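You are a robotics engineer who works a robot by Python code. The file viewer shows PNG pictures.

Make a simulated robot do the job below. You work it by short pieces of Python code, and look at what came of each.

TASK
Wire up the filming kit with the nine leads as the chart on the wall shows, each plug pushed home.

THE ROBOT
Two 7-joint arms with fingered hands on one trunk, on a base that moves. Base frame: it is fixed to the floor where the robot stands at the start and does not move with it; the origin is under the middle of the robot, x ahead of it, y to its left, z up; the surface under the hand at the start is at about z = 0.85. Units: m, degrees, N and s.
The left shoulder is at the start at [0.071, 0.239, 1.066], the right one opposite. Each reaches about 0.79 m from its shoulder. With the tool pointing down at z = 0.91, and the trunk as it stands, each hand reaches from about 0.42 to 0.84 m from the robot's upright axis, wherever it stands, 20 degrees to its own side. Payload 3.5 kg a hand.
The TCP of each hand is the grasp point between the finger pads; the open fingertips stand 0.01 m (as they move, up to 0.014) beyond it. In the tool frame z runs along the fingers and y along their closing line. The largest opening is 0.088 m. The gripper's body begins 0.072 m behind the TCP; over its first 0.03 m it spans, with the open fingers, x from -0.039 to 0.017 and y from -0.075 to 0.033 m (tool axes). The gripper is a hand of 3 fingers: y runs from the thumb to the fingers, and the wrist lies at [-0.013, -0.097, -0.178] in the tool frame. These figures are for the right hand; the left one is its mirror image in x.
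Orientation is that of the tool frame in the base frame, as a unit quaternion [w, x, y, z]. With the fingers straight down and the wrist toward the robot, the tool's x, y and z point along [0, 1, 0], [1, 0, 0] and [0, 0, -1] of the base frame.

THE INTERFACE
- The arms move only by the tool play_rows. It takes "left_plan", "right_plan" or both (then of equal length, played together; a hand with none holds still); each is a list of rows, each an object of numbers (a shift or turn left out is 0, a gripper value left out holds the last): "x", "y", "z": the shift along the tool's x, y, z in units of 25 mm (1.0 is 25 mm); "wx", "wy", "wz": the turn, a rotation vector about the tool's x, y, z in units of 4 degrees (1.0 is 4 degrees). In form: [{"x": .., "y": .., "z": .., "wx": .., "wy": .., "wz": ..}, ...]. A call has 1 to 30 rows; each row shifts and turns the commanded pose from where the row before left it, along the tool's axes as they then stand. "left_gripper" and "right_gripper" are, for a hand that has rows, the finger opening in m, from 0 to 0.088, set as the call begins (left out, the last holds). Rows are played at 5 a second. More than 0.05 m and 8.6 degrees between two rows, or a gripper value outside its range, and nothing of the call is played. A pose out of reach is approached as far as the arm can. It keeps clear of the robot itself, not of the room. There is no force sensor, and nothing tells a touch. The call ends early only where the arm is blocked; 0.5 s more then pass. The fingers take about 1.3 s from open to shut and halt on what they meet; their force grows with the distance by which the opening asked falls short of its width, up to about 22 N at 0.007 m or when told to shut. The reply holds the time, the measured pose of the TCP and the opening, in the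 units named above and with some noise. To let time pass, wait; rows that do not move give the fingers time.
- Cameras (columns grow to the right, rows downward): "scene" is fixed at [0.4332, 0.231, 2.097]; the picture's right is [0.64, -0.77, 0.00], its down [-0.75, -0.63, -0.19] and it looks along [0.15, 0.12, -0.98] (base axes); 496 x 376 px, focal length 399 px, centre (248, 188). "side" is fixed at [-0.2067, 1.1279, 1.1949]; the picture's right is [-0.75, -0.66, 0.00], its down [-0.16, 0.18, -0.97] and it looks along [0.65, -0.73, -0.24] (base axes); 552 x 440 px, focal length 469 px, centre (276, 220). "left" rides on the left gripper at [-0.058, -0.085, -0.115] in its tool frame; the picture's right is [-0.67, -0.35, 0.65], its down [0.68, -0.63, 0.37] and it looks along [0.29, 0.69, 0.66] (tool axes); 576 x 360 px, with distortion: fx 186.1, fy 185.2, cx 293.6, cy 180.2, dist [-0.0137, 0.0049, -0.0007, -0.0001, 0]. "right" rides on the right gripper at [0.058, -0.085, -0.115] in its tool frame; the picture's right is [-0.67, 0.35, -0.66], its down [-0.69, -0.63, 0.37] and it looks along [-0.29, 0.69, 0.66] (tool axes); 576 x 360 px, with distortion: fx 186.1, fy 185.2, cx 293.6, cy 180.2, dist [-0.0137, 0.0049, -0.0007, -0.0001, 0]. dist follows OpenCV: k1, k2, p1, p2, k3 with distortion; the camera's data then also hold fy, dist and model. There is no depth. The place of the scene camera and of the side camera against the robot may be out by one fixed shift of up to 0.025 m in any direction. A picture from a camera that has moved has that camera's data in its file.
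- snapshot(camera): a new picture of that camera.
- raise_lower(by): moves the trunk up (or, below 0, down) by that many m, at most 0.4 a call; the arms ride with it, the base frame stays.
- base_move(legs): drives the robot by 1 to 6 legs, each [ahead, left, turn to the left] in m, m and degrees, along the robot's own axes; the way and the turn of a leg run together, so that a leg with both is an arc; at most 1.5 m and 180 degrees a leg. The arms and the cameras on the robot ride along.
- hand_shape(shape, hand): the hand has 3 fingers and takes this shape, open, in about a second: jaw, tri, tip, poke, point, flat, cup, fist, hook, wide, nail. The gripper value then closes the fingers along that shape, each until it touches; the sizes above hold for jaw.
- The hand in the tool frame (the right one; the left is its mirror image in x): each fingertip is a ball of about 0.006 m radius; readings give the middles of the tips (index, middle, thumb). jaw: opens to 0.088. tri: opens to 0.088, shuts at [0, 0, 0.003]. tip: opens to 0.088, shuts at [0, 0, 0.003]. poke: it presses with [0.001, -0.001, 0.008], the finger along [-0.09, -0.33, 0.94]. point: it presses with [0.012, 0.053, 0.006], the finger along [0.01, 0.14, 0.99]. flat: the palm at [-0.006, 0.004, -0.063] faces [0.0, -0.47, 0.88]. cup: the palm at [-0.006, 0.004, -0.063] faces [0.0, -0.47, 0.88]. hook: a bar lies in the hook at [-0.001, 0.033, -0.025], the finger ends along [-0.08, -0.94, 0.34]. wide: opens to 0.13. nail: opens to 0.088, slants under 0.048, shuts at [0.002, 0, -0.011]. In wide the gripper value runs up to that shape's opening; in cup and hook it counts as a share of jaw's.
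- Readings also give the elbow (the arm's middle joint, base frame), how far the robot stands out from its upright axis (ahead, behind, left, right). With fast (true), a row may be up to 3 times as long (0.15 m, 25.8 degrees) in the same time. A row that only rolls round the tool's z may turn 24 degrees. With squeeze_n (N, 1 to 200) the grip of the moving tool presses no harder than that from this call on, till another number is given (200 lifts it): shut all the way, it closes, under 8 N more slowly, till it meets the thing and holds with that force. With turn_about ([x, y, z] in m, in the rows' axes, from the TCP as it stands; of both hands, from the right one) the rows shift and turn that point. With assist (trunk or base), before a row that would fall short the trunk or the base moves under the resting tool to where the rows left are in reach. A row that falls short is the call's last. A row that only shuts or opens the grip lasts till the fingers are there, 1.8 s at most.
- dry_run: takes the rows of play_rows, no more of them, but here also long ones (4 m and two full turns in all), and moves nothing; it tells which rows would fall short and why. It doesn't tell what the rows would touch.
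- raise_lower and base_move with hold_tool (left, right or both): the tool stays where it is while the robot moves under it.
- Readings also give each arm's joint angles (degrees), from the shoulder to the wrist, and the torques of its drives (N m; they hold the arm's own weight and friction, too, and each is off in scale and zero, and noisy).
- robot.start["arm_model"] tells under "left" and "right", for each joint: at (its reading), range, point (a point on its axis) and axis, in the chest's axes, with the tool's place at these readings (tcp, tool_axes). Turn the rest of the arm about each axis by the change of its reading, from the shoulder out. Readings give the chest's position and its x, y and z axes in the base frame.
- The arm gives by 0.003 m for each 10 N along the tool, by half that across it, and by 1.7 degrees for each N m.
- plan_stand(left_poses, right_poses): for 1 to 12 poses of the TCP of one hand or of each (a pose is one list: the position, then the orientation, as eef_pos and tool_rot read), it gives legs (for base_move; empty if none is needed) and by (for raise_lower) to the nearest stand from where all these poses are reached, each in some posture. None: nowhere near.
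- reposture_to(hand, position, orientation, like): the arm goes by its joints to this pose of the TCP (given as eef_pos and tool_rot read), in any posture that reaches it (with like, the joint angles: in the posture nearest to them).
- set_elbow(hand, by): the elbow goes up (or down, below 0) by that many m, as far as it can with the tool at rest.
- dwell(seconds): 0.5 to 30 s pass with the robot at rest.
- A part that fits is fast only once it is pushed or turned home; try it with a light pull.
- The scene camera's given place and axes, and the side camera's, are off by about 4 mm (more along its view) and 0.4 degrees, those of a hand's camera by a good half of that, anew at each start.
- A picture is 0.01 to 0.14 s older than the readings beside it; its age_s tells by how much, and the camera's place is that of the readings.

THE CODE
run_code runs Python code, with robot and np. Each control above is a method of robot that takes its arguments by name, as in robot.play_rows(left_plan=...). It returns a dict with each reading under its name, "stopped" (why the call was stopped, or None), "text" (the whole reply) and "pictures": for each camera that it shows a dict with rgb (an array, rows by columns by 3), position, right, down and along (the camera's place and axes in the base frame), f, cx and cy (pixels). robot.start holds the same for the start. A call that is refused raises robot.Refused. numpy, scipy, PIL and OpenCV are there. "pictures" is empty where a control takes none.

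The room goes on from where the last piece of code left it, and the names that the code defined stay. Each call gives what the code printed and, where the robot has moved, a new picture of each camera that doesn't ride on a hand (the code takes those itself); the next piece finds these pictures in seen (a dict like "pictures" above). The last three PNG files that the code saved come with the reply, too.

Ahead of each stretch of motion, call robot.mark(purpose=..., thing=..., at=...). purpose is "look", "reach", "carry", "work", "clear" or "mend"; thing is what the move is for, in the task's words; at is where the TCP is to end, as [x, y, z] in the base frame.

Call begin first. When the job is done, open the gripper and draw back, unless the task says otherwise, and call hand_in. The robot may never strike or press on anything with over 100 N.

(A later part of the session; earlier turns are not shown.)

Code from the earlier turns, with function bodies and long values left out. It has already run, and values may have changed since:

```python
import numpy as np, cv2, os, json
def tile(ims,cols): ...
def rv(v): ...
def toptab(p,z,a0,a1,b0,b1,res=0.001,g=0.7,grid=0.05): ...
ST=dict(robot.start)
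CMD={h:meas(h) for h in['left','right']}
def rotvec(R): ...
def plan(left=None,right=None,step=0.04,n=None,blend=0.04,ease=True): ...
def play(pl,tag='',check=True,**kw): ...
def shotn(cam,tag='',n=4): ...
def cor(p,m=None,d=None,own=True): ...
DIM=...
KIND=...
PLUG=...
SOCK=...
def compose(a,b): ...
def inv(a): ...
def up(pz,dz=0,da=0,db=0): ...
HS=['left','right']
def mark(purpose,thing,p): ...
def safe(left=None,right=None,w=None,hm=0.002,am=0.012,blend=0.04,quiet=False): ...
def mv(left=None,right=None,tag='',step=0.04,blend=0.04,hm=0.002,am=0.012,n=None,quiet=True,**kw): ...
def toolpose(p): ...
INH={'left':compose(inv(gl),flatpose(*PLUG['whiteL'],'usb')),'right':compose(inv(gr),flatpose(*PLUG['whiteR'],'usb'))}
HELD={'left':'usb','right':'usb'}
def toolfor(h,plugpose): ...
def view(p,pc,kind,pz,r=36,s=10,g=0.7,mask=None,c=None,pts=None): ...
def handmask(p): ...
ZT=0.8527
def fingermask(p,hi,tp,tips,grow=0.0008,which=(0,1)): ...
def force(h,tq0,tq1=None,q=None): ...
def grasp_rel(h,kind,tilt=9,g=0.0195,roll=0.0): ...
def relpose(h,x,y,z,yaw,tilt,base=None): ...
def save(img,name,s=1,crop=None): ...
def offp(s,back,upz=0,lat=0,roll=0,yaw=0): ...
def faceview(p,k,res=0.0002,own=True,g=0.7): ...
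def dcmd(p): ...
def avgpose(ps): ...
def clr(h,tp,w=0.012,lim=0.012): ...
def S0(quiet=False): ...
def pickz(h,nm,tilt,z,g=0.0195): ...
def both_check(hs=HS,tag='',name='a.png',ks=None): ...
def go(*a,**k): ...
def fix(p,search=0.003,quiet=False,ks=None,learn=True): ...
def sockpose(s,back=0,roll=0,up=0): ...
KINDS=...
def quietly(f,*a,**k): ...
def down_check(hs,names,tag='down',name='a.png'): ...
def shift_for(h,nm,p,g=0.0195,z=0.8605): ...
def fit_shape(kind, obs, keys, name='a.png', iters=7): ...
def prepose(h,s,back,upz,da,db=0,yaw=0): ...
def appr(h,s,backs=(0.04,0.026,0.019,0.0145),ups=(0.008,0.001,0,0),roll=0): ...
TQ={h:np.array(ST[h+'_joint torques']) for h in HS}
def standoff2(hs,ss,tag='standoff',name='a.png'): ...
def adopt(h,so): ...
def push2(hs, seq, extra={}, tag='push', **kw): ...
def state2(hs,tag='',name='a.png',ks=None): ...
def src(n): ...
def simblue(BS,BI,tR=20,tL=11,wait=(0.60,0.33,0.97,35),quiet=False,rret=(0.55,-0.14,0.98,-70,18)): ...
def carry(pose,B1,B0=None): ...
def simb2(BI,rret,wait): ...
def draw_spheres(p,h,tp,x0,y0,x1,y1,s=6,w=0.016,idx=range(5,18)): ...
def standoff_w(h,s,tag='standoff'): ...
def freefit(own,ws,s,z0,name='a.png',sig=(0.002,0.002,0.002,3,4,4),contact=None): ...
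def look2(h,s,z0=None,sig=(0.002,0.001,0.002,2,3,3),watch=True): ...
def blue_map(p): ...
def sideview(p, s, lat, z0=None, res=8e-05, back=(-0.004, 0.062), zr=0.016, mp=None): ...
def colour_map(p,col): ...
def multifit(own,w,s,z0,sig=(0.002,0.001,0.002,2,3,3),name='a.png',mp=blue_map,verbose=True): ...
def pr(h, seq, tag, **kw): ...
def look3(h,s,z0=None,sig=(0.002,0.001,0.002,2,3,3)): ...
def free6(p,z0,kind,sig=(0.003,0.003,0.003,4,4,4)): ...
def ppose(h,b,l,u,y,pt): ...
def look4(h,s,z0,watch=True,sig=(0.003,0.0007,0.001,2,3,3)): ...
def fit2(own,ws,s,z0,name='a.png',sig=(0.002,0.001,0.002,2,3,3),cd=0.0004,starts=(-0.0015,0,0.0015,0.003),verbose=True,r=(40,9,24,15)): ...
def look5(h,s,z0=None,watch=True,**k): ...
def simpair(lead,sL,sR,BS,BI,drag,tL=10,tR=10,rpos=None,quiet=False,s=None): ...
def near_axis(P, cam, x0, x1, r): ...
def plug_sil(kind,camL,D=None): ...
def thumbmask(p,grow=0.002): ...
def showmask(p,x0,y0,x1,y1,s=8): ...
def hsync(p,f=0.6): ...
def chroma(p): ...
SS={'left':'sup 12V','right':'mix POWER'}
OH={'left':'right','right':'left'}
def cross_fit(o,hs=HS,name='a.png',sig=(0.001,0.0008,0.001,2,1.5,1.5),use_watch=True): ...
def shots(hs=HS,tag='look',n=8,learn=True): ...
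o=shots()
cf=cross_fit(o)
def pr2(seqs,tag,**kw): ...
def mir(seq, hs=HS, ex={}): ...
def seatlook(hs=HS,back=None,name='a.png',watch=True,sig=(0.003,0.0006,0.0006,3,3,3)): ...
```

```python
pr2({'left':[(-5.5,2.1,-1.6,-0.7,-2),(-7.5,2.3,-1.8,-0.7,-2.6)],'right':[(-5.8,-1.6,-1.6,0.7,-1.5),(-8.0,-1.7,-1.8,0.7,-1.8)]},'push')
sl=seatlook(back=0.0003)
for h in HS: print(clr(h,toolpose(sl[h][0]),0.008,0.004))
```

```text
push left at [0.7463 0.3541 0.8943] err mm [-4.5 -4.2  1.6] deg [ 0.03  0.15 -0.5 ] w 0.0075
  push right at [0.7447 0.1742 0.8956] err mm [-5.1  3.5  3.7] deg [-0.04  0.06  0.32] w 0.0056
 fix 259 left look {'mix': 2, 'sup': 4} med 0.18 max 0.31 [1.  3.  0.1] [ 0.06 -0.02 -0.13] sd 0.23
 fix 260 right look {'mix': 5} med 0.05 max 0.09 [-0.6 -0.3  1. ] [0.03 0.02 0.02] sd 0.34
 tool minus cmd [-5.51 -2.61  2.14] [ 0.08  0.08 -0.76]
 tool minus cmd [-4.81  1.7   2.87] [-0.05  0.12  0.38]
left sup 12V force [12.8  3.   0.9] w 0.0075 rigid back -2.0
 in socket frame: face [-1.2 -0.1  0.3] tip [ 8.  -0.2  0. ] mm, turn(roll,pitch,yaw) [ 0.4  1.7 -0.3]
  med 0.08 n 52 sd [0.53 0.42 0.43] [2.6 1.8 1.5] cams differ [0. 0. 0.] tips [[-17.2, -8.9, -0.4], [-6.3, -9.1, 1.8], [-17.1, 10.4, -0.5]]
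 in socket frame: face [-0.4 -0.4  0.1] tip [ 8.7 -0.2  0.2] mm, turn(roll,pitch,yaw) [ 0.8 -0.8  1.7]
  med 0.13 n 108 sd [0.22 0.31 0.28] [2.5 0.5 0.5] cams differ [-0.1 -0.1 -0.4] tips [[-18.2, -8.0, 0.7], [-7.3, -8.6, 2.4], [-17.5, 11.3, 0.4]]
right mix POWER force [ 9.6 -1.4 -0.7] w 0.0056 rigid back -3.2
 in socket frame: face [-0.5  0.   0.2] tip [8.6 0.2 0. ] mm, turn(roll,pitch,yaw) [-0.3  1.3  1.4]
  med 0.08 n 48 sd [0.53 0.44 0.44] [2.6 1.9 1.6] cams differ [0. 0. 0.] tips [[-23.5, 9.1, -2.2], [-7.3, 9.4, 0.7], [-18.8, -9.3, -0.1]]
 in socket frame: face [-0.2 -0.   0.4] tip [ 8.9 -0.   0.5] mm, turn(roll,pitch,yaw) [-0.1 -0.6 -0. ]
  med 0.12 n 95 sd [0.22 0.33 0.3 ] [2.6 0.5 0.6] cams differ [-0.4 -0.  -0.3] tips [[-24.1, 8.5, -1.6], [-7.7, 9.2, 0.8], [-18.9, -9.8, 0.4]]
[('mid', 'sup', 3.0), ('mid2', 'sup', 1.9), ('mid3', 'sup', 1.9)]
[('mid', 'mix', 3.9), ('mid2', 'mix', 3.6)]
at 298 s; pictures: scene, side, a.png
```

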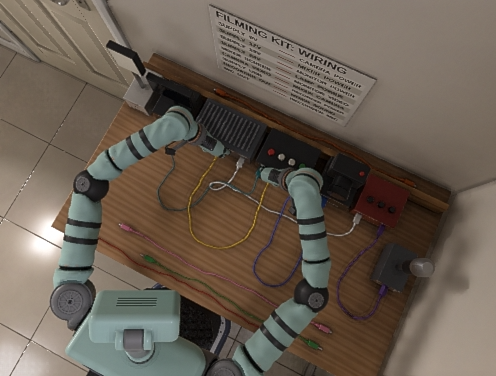

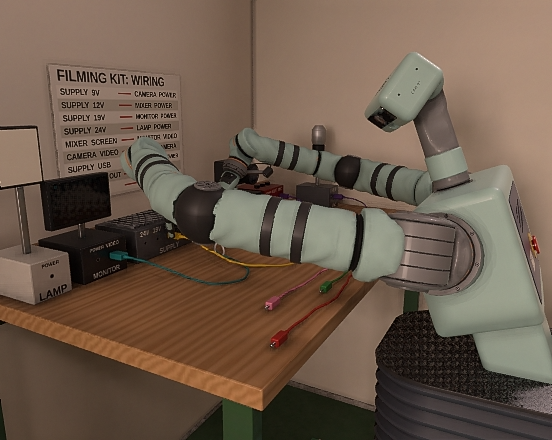

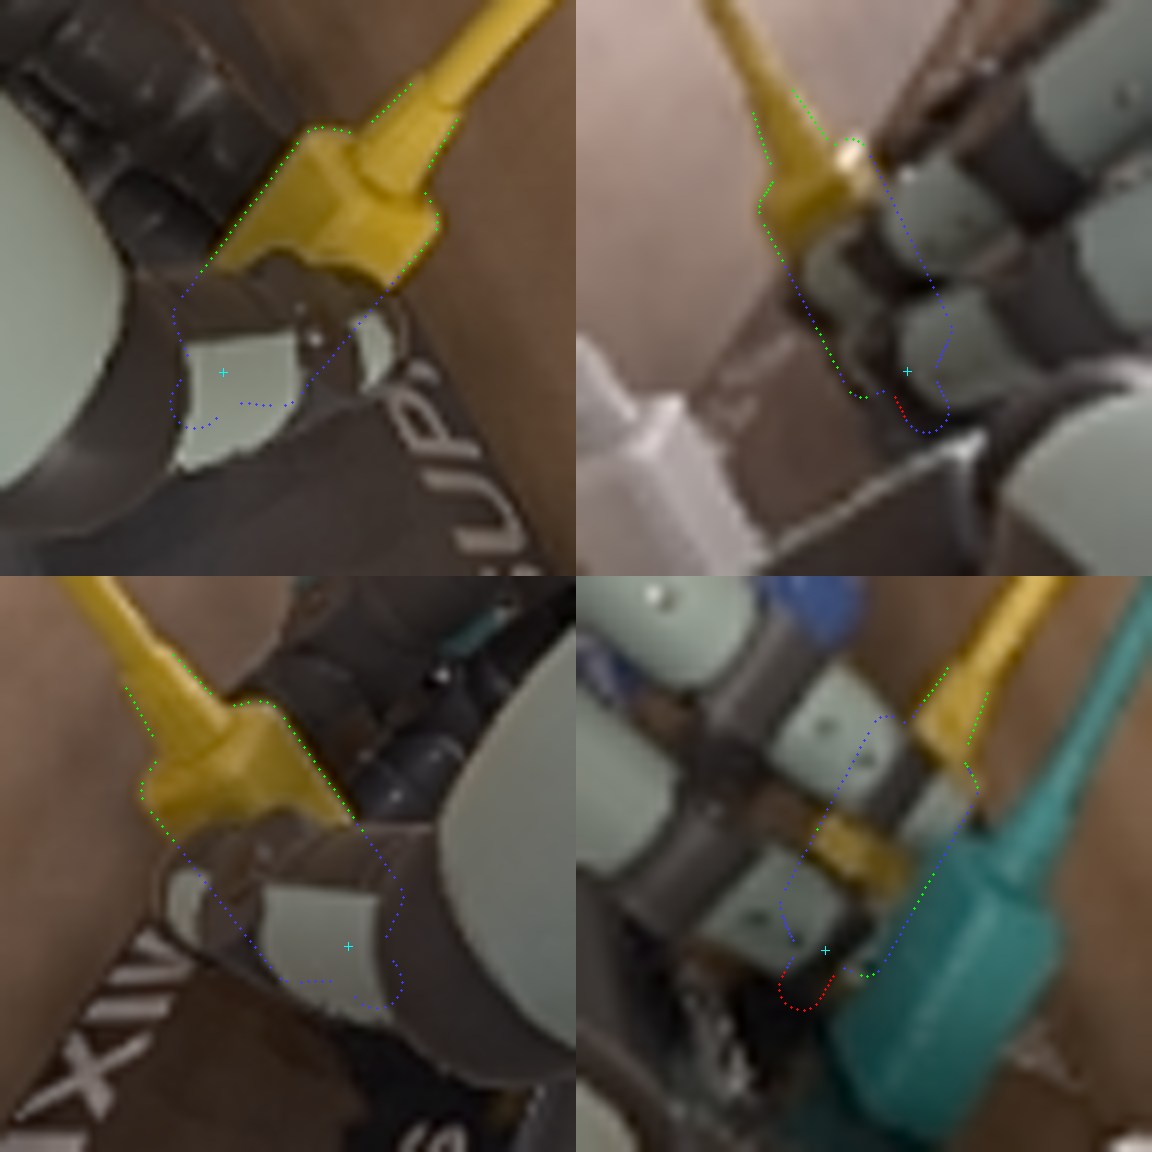

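```python
pr2({'left':[(-4.5,1.3,-1.0,-0.5,-2.3),(-2.0,0.4,-0.2,-0.2,-2.0)],'right':[(-5.2,-1.0,-1.0,0.5,-1.5),(-2.8,-0.4,-0.2,0.2,-1.2)]},'ease')
print([force(h,TQ[h]) for h in HS])
pr2({'left':[(-1.2,0.1,0,0,-2.0),(0,-0.2,0.2,0,-2.0),(1.0,-0.4,0.3,0,-2.0)],'right':[(-2.0,-0.1,0,0,-1.2),(-0.8,0.2,0.2,0,-1.2),(0.4,0.3,0.3,0,-1.2)]},'pull',squeeze_n=2,left_gripper=0.0,right_gripper=0.0)
sl=seatlook(back=0.0003)
sc=shotn('scene','',4); save(toptab(sc,ZT+0.003,0.3,0.98,-0.37,0.73,0.001),'b.png')
```

```text
ease left at [0.7455 0.3544 0.8938] err mm [ 0.1 -1.8 -0.7] deg [0.23 0.11 0.04] w 0.0064
  ease right at [0.7432 0.1745 0.8943] err mm [-1.5  2.3  0.6] deg [-0.23  0.19  0.08] w 0.0059
[array([2.1, 0.3, 0.6]), array([ 3.5, -0.3,  0.2])]
  pull left at [0.7437 0.3521 0.8924] err mm [ 1.4 -3.2 -2.6] deg [ 0.34  0.1  -0.15] w 0.0076
  pull right at [0.7423 0.1735 0.8957] err mm [0.9 0.6 1.5] deg [-0.02  0.05  0.3 ] w 0.0063
 fix 261 left look {'mix': 3, 'sup': 4} med 0.27 max 0.46 [-0.3  1.9  0.3] [ 0.05 -0.01 -0.19] sd 0.24
 fix 262 right look {'mix': 6} med 0.05 max 0.06 [ 0.5 -1.5 -0.2] [-0.02 -0.04 -0.01] sd 0.31
 tool minus cmd [ 0.1  -0.48 -0.92] [ 0.33  0.21 -0.38]
 tool minus cmd [0.55 0.46 1.23] [-0.18  0.04  0.33]
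left sup 12V force [-3.   0.2  0.6] w 0.0076 rigid back 0.9
 in socket frame: face [-0.9 -0.   0.1] tip [ 8.2 -0.3  0.2] mm, turn(roll,pitch,yaw) [ 0.7 -1.  -1.9]
  med 0.09 n 51 sd [0.55 0.42 0.44] [2.6 1.9 1.5] cams differ [0. 0. 0.] tips [[-24.1, -10.2, -1.1], [-10.4, -10.1, 2.0], [-17.7, 11.8, -0.4]]
 in socket frame: face [-0.4 -0.2 -0. ] tip [ 8.7 -0.3  0.4] mm, turn(roll,pitch,yaw) [ 0.7 -2.9 -0.5]
  med 0.14 n 100 sd [0.23 0.3  0.31] [2.6 0.5 0.5] cams differ [-0.1 -0.  -0.2] tips [[-24.9, -9.4, -0.2], [-11.0, -9.7, 2.5], [-17.9, 12.4, 0.2]]
right mix POWER force [-0.8 -1.   0.9] w 0.0063 rigid back -0.1
 in socket frame: face [-0.9  0.   0.4] tip [8.2 0.4 0. ] mm, turn(roll,pitch,yaw) [0.2 2.2 2.1]
  med 0.13 n 49 sd [0.57 0.43 0.45] [2.6 1.9 1.5] cams differ [0. 0. 0.] tips [[-24.2, 10.7, -2.7], [-10.2, 10.9, 0.5], [-19.7, -11.8, -0.0]]
 in socket frame: face [-0.2 -0.1  0.8] tip [ 8.9 -0.2  1. ] mm, turn(roll,pitch,yaw) [ 1.5 -1.4 -0.5]
  med 0.16 n 92 sd [0.23 0.32 0.3 ] [2.6 0.5 0.6] cams differ [-0.1 -0.  -0. ] tips [[-25.4, 9.7, -1.7], [-11.3, 10.6, 0.6], [-19.7, -12.5, 1.1]]
at 299 s; pictures: scene, side, a.png, b.png
```

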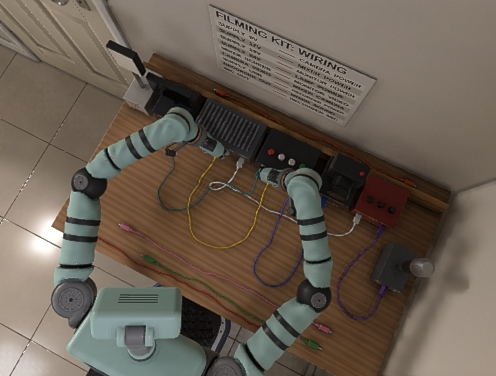

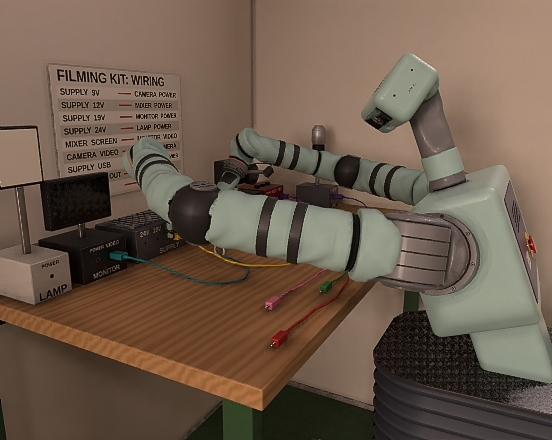

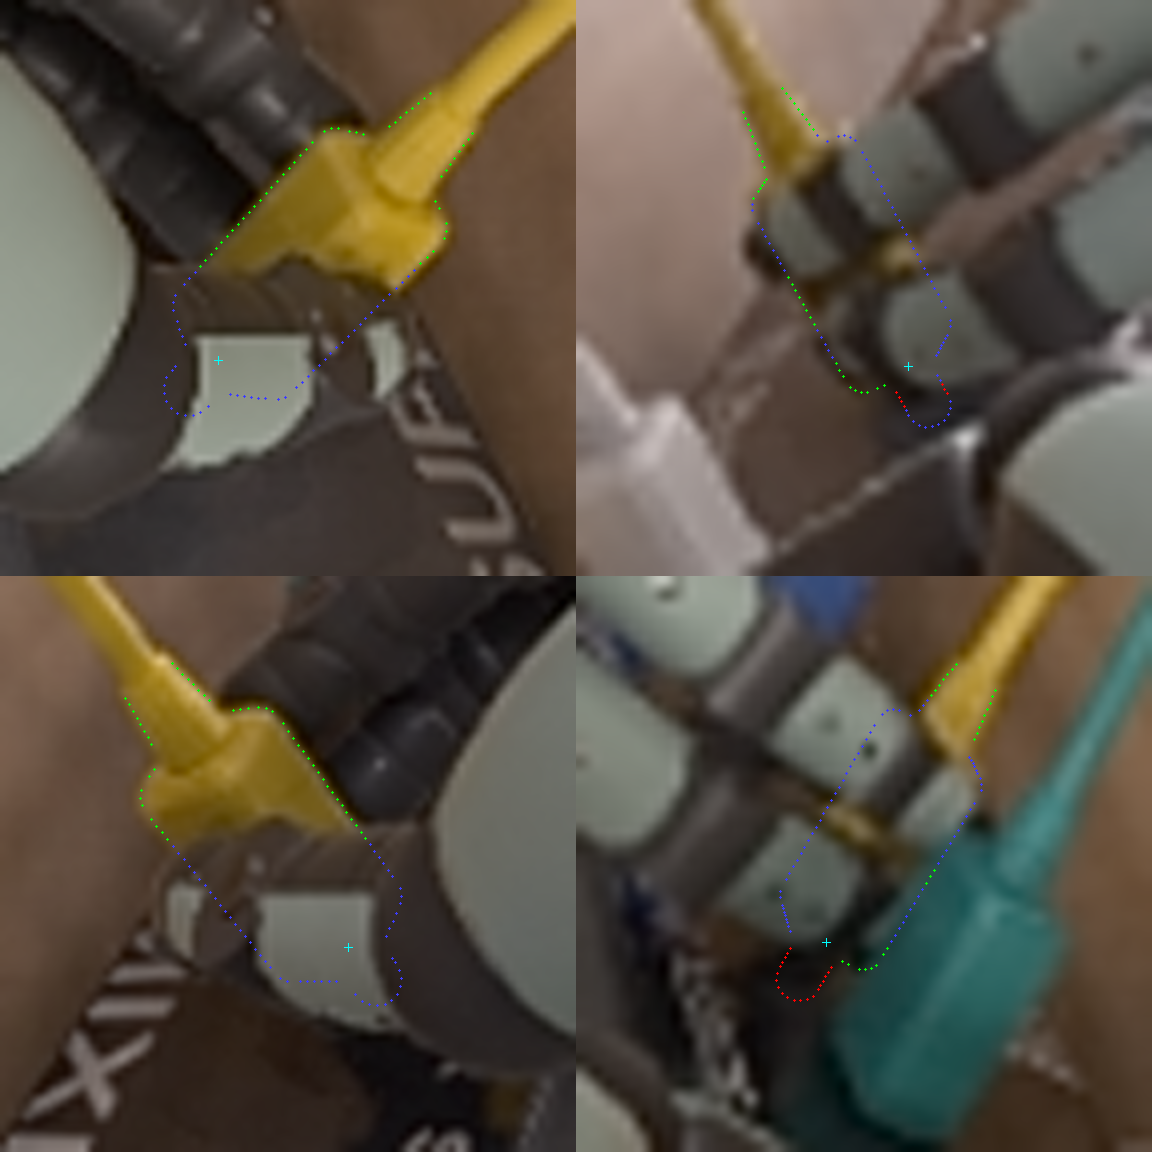

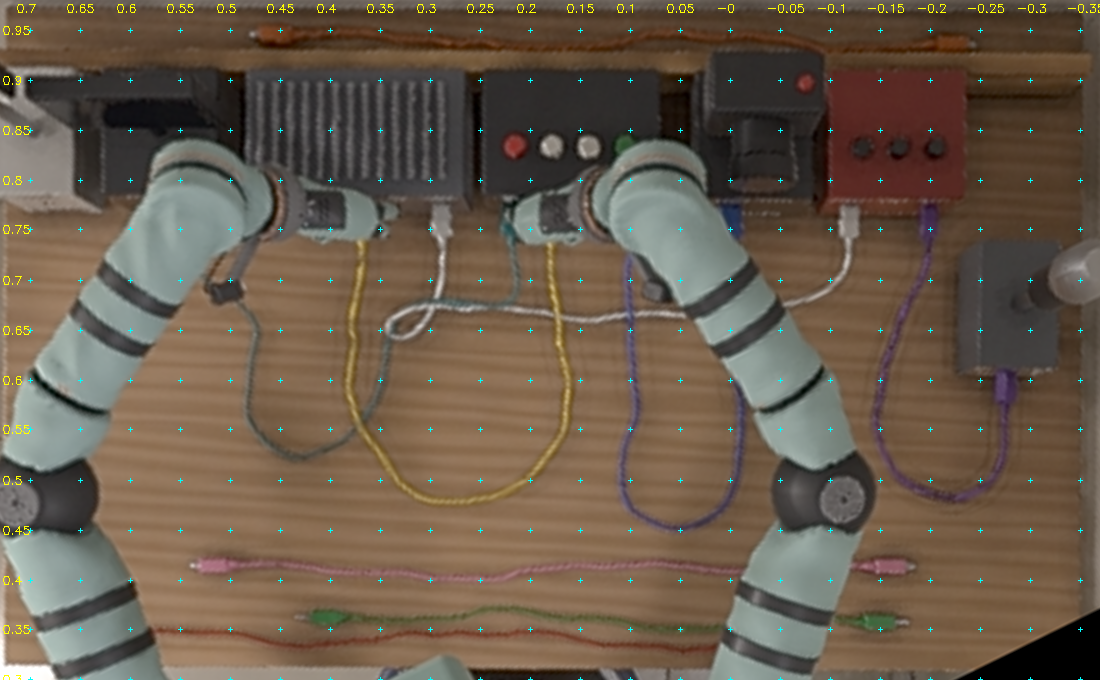

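```python
for h in HS: hsync(sl[h][0],0.5)
RL=relpose('left',0.55,0.20,0.97,75,11); RR=relpose('right',0.55,-0.26,0.97,-75,11)
def simpair2(s,lead,sL,sR,BS,BI,tL=11,tR=11,lift=(0.555,0.305,0.975,68),wl=None,wr=None):
    kind=KIND[lead]; s.go(*BS); gs={h:pickz(h,lead+h[0].upper(),t,0.861) for h,t in(('left',tL),('right',tR))}
    s.move(*[[up(gs[h],0.04),gs[h]] for h in HS],'pick',w=0.022)
    s.move([up(gs['left'],0.04),relpose('left',*lift,tL,BS)],[up(gs['right'],0.04),relpose('right',lift[0],-lift[1],lift[2],-lift[3],tR,BS)],'lift',w=0.008); s.go(*BI)
    iL=inv(grasp_rel('left',kind,tL,g=0.02)); iR=inv(grasp_rel('right',kind,tR,g=0.02)); pre=lambda ih,sk,back,u:compose(offp(sk,back,u),inv(ih))
    s.move([pre(iL,sL,0.05,0.025),pre(iL,sL,0.02,0),pre(iL,sL,-0.002,0)],[pre(iR,sR,0.05,0.025),pre(iR,sR,0.02,0),pre(iR,sR,-0.002,0)],'ins'); return s
s0=S0(); s0.move([up(CMD['left'],0.025,-0.008),up(CMD['left'],0.06,-0.06),RL],[up(CMD['right'],0.025,-0.008),up(CMD['right'],0.06,-0.06),RR],'retreat',w=0.02)
for PS in[(-0.11,0.24,0),(-0.10,0.25,-10)]:
    print(PS); simpair2(s0.copy(),'pink','mon POWER','sup 19V',PS,(0.056,0.465,0))
```

```text
retreat | arms apart 93
   l lim 19(j5) q4 63 sv 0.072 hand 10 mid2/sup arm 56 wrist/screen q [140  84 -90 120 113 -91  76] el [0.35 0.72 1.13]
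   r lim 23(j5) q4 64 sv 0.075 hand 13 mid2/mix arm 66 fa1/lens q [122  93 -71 119 115 -95  67] el [ 0.32 -0.22  1.09]
(-0.11, 0.24, 0)
base[-0.11   0.24   0.    -0.076] | arms apart 303
   l lim 24(j4) q4 120 sv 0.115 hand 130 idx3/table arm 119 shoulder/table q [140  84 -90 120 113 -91  76] el [0.19 0.69 1.13]
   r lim 25(j4) q4 119 sv 0.098 hand 130 mid3/lens arm 56 elbow/rwall q [122  93 -71 119 115 -95  67] el [ 0.16 -0.24  1.09]
pick | arms apart 321
   l lim 11(j4) q4 122 sv 0.096 hand 21 idx3/table arm 91 flange/table q [130  92 -98 133  94 -89  96] el [0.17 0.72 1.1 ]
   r lim 18(j4) q4 121 sv 0.092 hand 21 idx3/table arm 21 elbow/rwall q [107 113 -81 126  94 -73  63] el [ 0.07 -0.28  1.07]
lift | arms apart 332
   l lim 12(j4) q4 115 sv 0.098 hand 40 idx3/table arm 109 flange/table q [136 100 -90 115 117 -83  45] el [0.12 0.74 1.1 ]
   r lim 19(j4) q4 115 sv 0.093 hand 40 idx3/table arm 22 elbow/rwall q [119 100 -70 115 118 -87  46] el [ 0.13 -0.26  1.08]
base[ 0.056  0.465  0.    -0.076] | arms apart 332
   l lim 29(j4) q4 115 sv 0.111 hand 135 idx3/table arm 101 shoulder/table q [136 100 -90 115 117 -83  45] el [0.29 0.97 1.1 ]
   r lim 29(j4) q4 115 sv 0.099 hand 132 mid3/mix arm 59 elbow/rwall q [119 100 -70 115 118 -87  46] el [ 0.3  -0.03  1.08]
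ins | arms apart 78
   l lim 17(j5) q4 65 sv 0.071 hand 2 mid3/mon arm 35 wrist/lampp q [116  52 -78  65 147 -78 -37] el [0.48 0.81 1.05]
   r lim 27(j5) q4 64 sv 0.074 hand 2 mid3/sup arm 52 flange/sup q [110  48 -63  64 137 -85 -30] el [0.49 0.14 1.02]
(-0.1, 0.25, -10)
base[ -0.1     0.25  -10.     -0.076] | arms apart 303
   l lim 24(j4) q4 120 sv 0.115 hand 130 idx3/table arm 116 shoulder/table q [140  84 -90 120 113 -91  76] el [0.27 0.64 1.13]
   r lim 25(j4) q4 119 sv 0.098 hand 130 idx3/table arm 25 elbow/rwall q [122  93 -71 119 115 -95  67] el [ 0.08 -0.27  1.09]
pick | arms apart 318
   l ERR 4mm lim 3(j4) q4 123 sv 0.087 hand 21 idx3/table arm 91 flange/table q [ 162  111 -132  141   95  -95   96] el [0.17 0.73 1.07]
   r lim 23(j4) q4 119 sv 0.097 hand 21 idx3/table arm 12 elbow/rwall q [107  96 -77 121  93 -77  65] el [ 0.07 -0.29  1.06]
lift | arms apart 331
   l lim 3(j1) q4 115 sv 0.100 hand 40 idx3/table arm 109 flange/table q [ 165   98 -122  115  117  -76   42] el [0.21 0.7  1.12]
   r lim 24(j4) q4 115 sv 0.097 hand 31 idx3/table arm 13 elbow/rwall q [118 100 -69 115 118 -87  46] el [ 0.05 -0.28  1.08]
base[ 0.056  0.465  0.    -0.076] | arms apart 331
   l lim 5(j1) q4 115 sv 0.100 hand 135 idx3/table arm 111 shoulder/table q [ 165   98 -122  115  117  -76   42] el [0.28 0.96 1.12]
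   r lim 29(j4) q4 115 sv 0.098 hand 132 mid3/mix arm 37 elbow/rwall q [118 100 -69 115 118 -87  46] el [ 0.3  -0.03  1.08]
ins | arms apart 78
   l lim 5(j5) q4 65 sv 0.069 hand 2 mid3/mon arm 35 wrist/lampp q [125  53 -96  65 159 -70 -46] el [0.47 0.8  1.08]
   r lim 28(j5) q4 64 sv 0.074 hand 2 mid3/sup arm 52 flange/sup q [109  48 -62  64 136 -85 -29] el [0.49 0.14 1.02]
at 299 s; pictures: none, as the robot has not moved
```

```python
def release(hs,wps,ws,tag='retreat'):
    for h in hs: HELD[h]=None
    k={h:wps.get(h) for h in HS}; safe(k['left'],k['right'],ws,hm=0.0005,am=0.003)
    pl=plan(k['left'],k['right'],blend=0.015); pl={h:[CMD[h]]+v for h,v in pl.items()}
    return play(pl,tag,squeeze_n=14,**{h+'_gripper':w for h,w in ws.items()})
mark('clear','yellow lead',RL[0])
release(HS,{'left':[up(CMD['left'],0.025,-0.006),up(CMD['left'],0.06,-0.06),RL],'right':[up(CMD['right'],0.025,-0.006,-0.001),up(CMD['right'],0.06,-0.06),RR]},{'left':0.020,'right':0.0165})
o=both_check(HS,'after yellow')
save(np.vstack([np.hstack([faceview(o[h],k,0.0002)[:,:1000] for k in('sup','mix')]) for h in HS]),'b.png')
```

```text
check | arms apart 94
   l lim 19(j5) q4 63 sv 0.071 hand 9 mid2/sup arm 55 wrist/screen q [140  84 -90 120 113 -91  76] el [0.35 0.72 1.13]
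   r lim 23(j5) q4 63 sv 0.074 hand 12 mid2/mix arm 66 fa1/lens q [122  93 -71 119 115 -95  67] el [ 0.32 -0.22  1.09]
  retreat left at [0.5994 0.4661 0.9694] err mm [-0.7 -1.1 -0.6] deg [-0.14 -0.03  0.22] w 0.0179
  retreat right at [0.5991 0.0101 0.9689] err mm [-1.8  2.9 -1.1] deg [ 0.44 -0.04 -0.26] w 0.0149
 fix 264 left after yellow {'sup': 23, 'lamp': 1} med 0.04 max 0.18 [-0.4  0.1  1.1] [ 0.02 -0.02 -0.09] sd 0.33
 tool minus cmd [-1.4  -1.45 -1.11] [-0.07 -0.17  0.24]
 fix 265 right after yellow {'mix': 20, 'cam': 1, 'rec': 2} med 0.11 max 0.46 [-0.7 -0.6 -0.1] [ 0.07 -0.03 -0.01] sd 0.33
 tool minus cmd [-1.65  2.63 -0.94] [ 0.45 -0.16 -0.32]
at 304 s; pictures: scene, side, a.png, b.png
```

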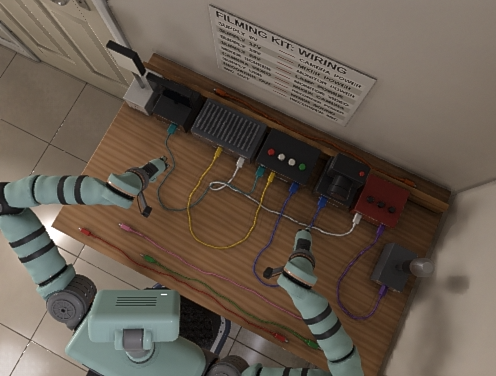

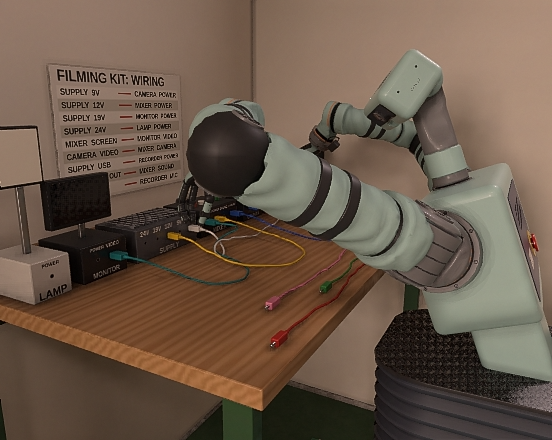

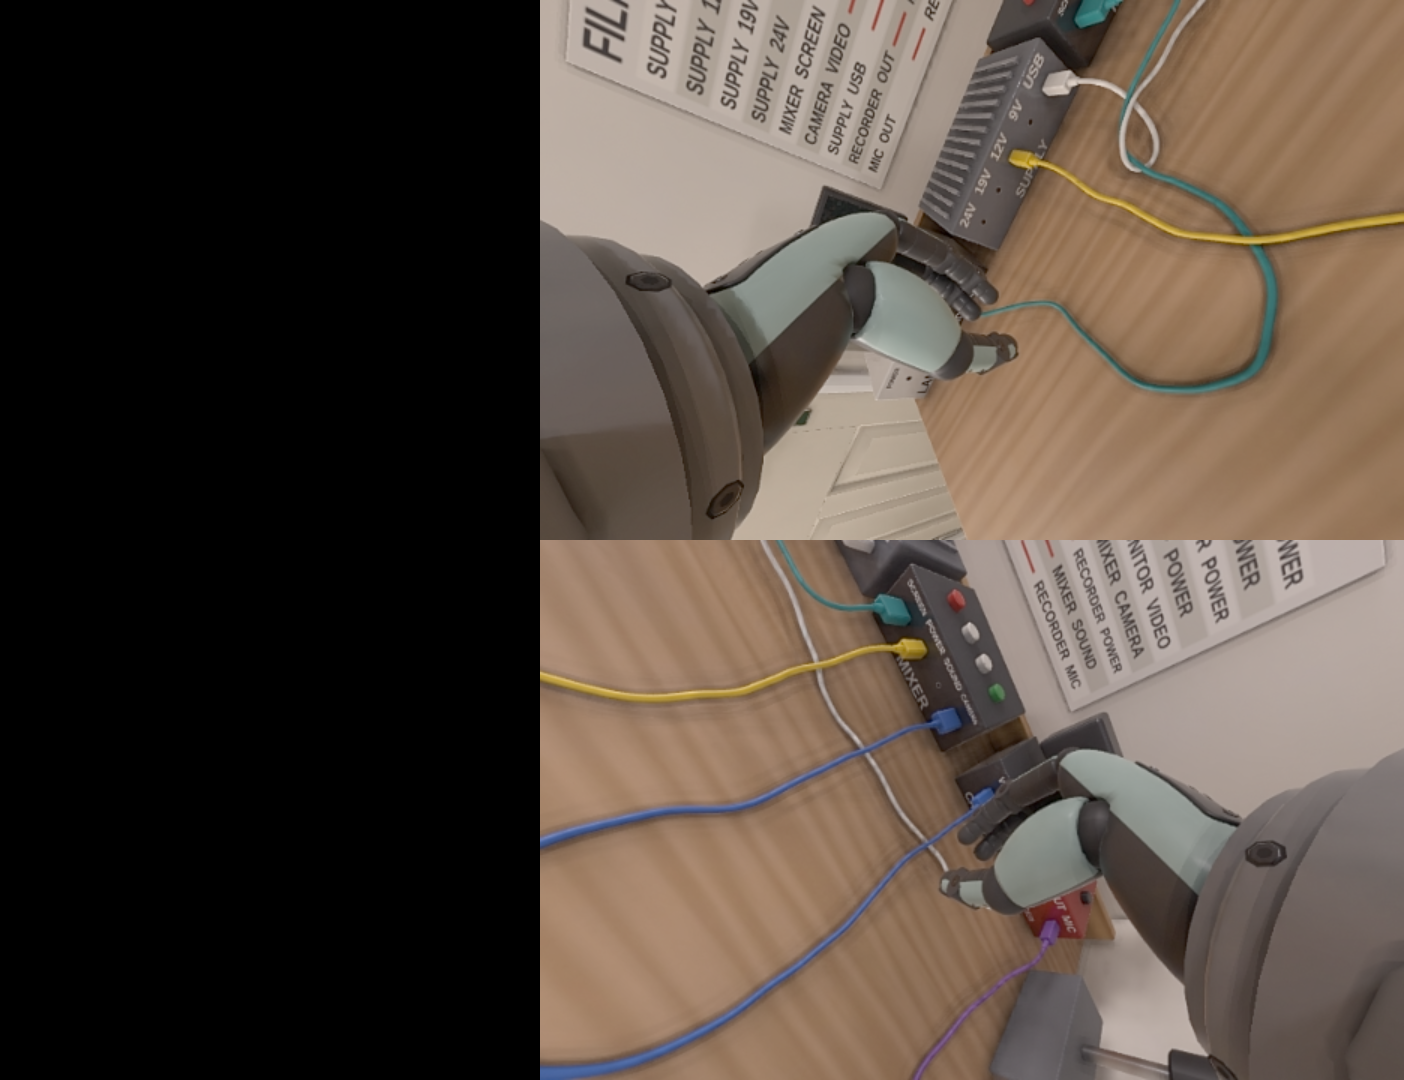

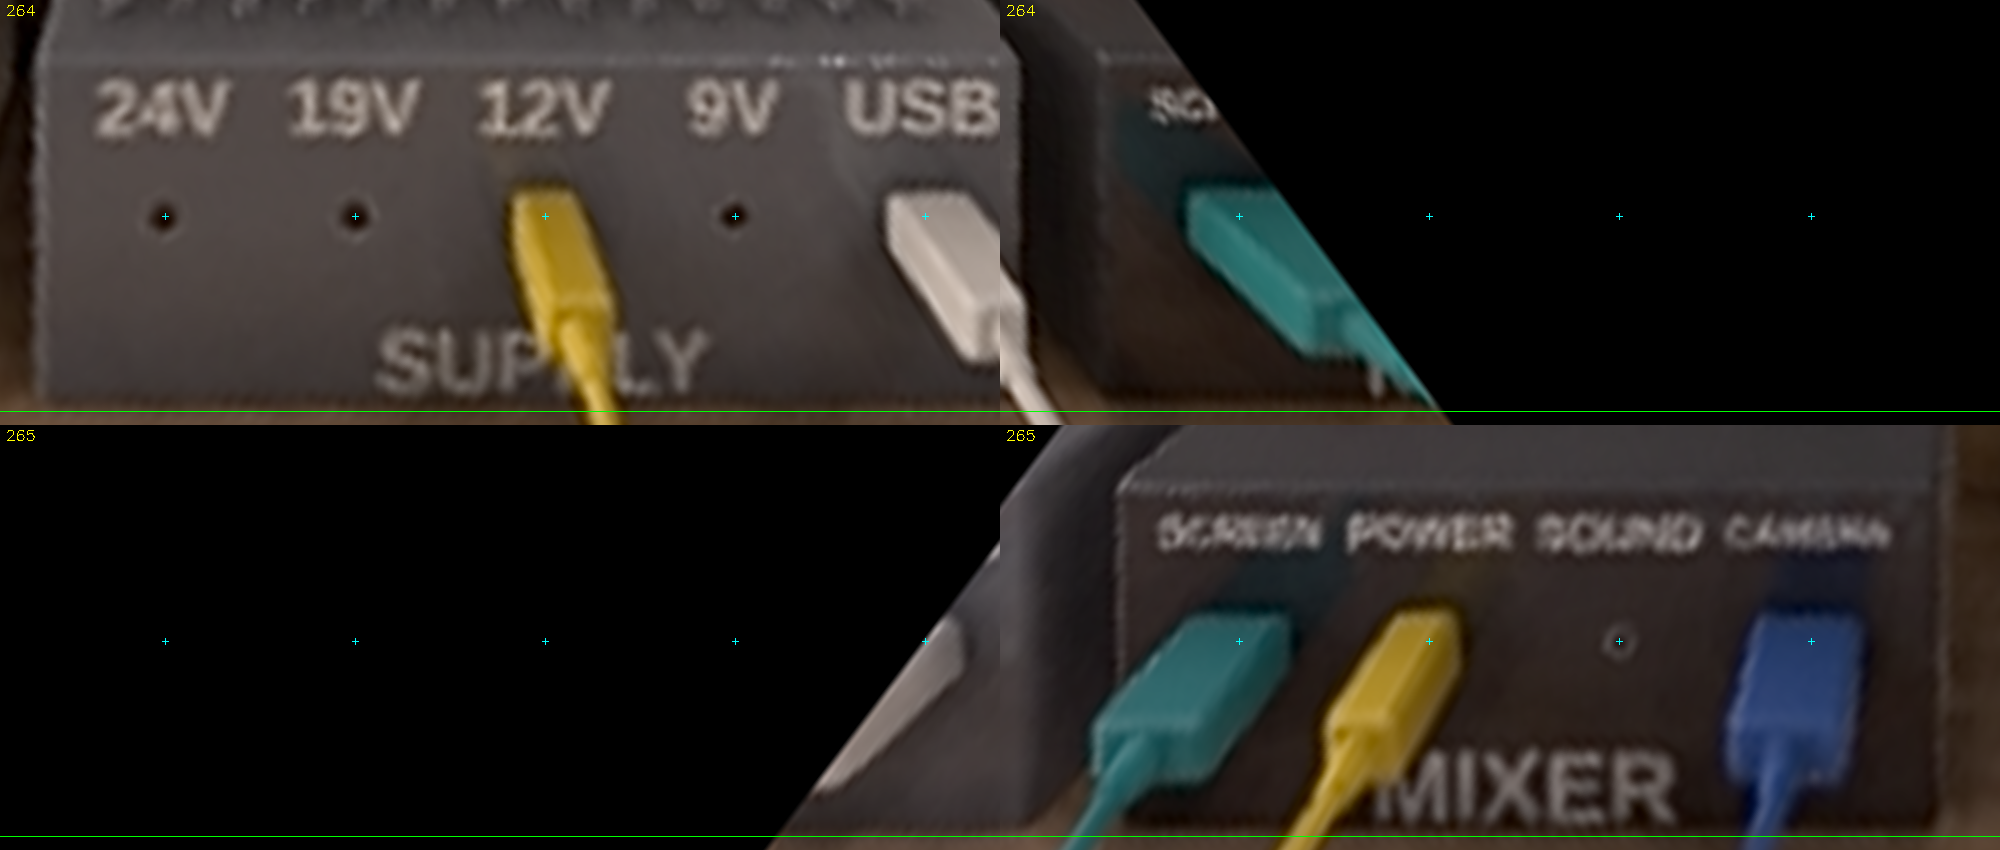

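```python
for n in ['go','mv','play','plan','safe','pr2','mir','release','pickz','close2','shift_for','down_check','hover_fit','search','hsync','both_check']:
    try:
        src(n)
    except Exception as e:
        print(n,'ERR',e)
```

```text
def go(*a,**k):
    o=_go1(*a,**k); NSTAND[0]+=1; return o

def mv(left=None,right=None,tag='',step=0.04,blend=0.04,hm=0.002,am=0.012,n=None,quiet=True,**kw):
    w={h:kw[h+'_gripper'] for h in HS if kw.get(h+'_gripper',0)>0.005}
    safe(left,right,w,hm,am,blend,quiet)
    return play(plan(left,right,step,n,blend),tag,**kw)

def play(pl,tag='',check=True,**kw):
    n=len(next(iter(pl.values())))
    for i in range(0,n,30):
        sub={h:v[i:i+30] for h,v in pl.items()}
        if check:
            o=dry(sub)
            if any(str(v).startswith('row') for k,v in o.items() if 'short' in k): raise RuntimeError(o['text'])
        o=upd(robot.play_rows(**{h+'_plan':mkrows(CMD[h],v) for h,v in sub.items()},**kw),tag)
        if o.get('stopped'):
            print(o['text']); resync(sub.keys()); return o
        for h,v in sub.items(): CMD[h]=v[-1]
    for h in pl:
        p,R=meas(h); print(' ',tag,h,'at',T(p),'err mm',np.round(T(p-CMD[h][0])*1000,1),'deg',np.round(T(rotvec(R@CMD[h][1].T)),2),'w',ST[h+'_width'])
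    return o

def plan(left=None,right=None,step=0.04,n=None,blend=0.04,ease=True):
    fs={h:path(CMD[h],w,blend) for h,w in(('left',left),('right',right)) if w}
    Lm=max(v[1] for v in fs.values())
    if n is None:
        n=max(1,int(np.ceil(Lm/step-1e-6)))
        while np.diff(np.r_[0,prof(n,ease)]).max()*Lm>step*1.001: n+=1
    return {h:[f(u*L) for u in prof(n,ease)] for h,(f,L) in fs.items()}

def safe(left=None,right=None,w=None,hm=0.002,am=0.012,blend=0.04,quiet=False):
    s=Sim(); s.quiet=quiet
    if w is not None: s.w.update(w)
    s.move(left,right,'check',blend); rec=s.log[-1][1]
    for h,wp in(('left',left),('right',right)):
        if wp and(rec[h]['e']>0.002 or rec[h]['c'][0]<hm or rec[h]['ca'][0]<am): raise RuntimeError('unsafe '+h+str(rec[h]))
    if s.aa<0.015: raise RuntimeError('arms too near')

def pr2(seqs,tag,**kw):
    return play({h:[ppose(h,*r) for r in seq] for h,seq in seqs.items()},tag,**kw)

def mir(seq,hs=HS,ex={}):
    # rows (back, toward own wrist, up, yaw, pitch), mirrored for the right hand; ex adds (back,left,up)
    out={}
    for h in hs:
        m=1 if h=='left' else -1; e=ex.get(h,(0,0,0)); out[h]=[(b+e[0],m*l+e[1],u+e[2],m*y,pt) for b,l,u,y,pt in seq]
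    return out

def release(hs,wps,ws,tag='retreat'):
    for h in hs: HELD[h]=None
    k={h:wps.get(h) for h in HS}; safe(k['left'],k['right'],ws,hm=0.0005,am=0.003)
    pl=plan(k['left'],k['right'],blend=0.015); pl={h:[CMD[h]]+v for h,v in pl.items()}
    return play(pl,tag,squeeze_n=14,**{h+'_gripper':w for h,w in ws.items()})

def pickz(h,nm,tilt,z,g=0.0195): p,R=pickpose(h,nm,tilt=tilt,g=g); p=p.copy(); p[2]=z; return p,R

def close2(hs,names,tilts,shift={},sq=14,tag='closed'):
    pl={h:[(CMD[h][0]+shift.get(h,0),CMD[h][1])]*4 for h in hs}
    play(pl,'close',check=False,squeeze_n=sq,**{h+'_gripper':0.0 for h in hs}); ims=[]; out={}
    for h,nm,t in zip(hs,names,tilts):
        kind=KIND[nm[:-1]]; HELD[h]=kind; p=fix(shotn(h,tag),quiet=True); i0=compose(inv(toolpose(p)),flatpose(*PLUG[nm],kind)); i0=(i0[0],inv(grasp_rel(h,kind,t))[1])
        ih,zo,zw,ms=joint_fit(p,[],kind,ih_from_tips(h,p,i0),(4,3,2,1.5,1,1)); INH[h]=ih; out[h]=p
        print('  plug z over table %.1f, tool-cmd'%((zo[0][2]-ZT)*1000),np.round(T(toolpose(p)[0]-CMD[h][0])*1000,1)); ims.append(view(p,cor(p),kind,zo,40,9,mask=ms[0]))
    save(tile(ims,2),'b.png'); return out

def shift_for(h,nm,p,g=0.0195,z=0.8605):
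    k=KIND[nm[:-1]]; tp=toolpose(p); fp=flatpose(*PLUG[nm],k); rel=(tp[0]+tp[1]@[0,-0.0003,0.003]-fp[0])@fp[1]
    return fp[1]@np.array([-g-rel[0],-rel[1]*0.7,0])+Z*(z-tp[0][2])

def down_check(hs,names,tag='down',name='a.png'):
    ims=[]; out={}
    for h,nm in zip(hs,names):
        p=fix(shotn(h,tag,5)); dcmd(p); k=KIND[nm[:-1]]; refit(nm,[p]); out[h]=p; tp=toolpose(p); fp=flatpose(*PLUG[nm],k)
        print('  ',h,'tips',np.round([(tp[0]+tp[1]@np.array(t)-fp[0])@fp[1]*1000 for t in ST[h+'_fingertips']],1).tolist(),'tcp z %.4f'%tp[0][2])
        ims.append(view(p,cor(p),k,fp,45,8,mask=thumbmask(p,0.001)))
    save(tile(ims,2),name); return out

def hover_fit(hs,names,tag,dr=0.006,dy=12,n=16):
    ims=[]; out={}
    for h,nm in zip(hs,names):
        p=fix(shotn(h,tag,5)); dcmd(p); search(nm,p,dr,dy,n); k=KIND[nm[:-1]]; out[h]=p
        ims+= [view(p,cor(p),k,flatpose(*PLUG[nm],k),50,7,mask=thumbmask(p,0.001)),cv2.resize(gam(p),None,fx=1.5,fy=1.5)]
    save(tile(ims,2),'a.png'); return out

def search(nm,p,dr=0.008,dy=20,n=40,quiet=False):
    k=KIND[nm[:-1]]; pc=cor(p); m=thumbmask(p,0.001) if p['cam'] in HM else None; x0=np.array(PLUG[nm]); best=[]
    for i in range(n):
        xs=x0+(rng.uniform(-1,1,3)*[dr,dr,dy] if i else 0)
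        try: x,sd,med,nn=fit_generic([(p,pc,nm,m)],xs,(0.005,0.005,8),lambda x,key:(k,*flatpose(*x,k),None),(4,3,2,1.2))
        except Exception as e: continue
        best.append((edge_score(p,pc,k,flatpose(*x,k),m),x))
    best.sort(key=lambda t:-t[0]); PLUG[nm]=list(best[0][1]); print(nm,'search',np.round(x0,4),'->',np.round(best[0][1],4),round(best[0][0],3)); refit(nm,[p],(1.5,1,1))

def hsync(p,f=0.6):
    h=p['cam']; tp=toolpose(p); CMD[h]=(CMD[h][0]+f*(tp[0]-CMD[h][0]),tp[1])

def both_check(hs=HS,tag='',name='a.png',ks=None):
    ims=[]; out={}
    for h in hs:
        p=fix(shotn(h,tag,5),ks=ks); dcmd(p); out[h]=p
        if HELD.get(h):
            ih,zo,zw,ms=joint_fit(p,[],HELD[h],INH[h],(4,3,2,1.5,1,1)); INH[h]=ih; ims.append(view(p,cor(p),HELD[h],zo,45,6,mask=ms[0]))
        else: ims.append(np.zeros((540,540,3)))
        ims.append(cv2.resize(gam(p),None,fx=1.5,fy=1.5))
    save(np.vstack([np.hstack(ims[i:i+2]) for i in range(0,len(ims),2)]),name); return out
at 304 s; pictures: none, as the robot has not moved
```

```python
for n in ['relpose','carry','up','grasp_rel','pickpose','airgrasp','flatpose','sockpose','offp','toolfor','ppose','appr','cross_fit','seatlook','shots','force','simpair2','simpair','free','clr','amax','fit_shape','mark','rel_rows','grip','avgpose']:
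    try:
        src(n)
    except Exception as e:
        print(n,'ERR',e)
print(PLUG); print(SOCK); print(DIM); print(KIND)
```

```text
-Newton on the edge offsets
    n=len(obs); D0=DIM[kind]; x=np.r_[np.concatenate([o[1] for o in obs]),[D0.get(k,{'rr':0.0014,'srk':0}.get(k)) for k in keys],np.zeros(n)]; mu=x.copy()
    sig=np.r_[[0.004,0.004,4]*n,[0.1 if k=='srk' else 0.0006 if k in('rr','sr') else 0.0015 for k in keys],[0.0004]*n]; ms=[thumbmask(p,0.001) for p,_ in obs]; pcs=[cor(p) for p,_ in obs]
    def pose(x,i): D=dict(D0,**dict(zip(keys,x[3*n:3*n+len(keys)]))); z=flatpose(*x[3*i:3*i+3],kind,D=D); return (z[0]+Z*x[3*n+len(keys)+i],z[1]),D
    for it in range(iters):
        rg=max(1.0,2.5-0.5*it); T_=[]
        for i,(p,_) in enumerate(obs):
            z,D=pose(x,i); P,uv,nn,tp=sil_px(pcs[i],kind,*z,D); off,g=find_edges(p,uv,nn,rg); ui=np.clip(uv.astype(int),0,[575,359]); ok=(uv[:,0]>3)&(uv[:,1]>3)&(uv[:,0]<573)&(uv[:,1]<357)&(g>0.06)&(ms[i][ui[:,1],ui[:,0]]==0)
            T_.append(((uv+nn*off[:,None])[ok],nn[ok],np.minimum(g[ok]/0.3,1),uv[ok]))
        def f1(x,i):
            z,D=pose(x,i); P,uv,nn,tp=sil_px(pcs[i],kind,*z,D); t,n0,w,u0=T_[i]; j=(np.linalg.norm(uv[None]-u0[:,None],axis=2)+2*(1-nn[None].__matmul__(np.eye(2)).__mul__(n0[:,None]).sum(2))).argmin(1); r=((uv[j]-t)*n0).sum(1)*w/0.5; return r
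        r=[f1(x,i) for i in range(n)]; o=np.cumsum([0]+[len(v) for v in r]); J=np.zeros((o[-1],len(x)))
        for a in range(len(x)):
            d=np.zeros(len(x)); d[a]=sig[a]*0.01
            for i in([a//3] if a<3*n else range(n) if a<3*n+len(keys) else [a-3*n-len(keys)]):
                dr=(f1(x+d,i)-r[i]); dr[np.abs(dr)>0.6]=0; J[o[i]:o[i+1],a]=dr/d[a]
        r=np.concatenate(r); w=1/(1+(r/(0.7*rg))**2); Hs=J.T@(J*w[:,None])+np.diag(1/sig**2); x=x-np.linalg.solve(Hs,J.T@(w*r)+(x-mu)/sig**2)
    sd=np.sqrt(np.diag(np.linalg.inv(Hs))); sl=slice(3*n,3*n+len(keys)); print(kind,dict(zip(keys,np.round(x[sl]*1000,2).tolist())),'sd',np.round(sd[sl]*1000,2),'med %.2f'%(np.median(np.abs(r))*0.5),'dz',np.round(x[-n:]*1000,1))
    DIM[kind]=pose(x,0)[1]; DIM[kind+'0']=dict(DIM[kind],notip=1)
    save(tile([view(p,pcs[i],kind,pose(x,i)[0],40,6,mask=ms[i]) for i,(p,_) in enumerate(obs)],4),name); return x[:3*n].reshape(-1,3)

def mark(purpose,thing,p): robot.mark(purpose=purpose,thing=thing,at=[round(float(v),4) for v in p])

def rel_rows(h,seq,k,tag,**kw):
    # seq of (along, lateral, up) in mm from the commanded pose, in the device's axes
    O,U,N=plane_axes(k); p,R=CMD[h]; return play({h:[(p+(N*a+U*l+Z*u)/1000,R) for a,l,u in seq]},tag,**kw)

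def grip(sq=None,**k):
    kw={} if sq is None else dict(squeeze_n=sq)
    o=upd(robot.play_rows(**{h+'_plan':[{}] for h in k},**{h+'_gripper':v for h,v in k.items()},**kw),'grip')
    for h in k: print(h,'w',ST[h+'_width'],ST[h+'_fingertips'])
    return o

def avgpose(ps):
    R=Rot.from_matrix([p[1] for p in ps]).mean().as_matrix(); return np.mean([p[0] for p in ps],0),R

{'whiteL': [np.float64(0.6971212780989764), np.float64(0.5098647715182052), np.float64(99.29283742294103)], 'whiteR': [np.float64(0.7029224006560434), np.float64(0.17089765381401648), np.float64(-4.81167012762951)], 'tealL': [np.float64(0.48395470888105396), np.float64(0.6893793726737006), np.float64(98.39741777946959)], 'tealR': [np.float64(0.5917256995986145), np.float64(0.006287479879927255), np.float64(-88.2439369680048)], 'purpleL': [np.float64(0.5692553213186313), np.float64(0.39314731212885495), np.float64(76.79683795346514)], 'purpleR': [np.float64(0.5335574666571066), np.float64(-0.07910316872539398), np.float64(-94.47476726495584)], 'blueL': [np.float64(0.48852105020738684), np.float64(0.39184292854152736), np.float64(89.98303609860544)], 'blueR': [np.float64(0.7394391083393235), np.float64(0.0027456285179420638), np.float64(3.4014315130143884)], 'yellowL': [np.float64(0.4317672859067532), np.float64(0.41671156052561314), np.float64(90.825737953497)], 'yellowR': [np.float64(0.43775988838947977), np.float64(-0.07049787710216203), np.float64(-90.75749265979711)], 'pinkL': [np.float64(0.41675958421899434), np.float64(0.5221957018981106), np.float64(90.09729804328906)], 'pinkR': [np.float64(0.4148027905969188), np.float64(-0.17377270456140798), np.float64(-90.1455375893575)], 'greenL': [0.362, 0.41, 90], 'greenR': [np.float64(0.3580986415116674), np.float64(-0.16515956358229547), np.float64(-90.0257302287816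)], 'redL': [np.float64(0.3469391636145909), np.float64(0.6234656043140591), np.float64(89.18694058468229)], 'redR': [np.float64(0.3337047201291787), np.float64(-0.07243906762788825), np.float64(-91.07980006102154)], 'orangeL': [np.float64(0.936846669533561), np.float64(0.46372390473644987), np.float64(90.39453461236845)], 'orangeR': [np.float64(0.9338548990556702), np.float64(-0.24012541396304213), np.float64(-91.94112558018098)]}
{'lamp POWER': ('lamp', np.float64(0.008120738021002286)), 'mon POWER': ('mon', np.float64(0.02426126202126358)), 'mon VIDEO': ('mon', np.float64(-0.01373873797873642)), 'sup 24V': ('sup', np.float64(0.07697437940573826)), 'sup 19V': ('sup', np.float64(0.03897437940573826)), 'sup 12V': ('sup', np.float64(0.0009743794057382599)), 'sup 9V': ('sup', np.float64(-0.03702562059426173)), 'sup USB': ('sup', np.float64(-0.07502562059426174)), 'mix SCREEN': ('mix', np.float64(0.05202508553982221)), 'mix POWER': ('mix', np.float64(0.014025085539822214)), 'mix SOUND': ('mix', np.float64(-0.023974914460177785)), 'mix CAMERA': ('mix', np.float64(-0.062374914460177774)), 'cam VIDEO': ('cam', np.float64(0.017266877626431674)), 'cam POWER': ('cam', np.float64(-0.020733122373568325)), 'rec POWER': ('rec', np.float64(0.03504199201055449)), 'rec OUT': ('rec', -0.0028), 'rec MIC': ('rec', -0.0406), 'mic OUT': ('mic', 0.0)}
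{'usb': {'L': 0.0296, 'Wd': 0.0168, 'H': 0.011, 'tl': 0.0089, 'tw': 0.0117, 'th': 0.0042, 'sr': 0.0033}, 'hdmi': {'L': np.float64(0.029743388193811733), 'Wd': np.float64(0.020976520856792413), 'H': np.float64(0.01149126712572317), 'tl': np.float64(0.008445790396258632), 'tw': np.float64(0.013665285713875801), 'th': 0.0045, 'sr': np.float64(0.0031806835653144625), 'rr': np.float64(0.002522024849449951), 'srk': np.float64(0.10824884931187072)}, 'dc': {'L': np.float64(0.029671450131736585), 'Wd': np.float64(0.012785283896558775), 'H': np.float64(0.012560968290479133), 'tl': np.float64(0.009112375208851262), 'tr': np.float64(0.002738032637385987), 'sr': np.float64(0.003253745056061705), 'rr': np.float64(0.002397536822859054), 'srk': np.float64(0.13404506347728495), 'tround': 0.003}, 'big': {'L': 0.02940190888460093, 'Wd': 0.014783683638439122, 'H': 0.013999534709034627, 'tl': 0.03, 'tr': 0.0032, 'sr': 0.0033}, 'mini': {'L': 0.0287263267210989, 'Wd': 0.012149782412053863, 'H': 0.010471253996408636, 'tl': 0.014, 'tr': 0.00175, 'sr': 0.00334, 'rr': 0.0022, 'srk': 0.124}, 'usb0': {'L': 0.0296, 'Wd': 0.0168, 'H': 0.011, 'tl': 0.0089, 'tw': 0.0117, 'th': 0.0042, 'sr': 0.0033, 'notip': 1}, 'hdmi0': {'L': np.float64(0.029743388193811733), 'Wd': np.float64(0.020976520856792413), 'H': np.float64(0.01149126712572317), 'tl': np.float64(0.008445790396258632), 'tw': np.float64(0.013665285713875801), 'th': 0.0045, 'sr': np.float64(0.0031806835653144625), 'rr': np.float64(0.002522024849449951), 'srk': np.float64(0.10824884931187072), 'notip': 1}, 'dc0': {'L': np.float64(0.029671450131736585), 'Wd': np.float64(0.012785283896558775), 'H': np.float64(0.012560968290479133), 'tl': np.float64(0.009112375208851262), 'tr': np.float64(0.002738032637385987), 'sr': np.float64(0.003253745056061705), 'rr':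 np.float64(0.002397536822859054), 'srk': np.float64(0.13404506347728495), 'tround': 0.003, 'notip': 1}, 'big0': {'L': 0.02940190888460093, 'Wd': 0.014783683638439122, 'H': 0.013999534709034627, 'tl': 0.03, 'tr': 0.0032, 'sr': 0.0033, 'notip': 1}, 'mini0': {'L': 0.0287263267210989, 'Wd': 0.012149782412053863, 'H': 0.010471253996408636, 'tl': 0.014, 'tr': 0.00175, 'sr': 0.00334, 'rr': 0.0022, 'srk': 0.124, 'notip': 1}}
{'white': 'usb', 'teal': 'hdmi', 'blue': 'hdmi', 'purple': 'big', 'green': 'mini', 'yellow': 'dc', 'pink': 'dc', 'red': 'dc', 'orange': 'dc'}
at 304 s; pictures: none, as the robot has not moved
```

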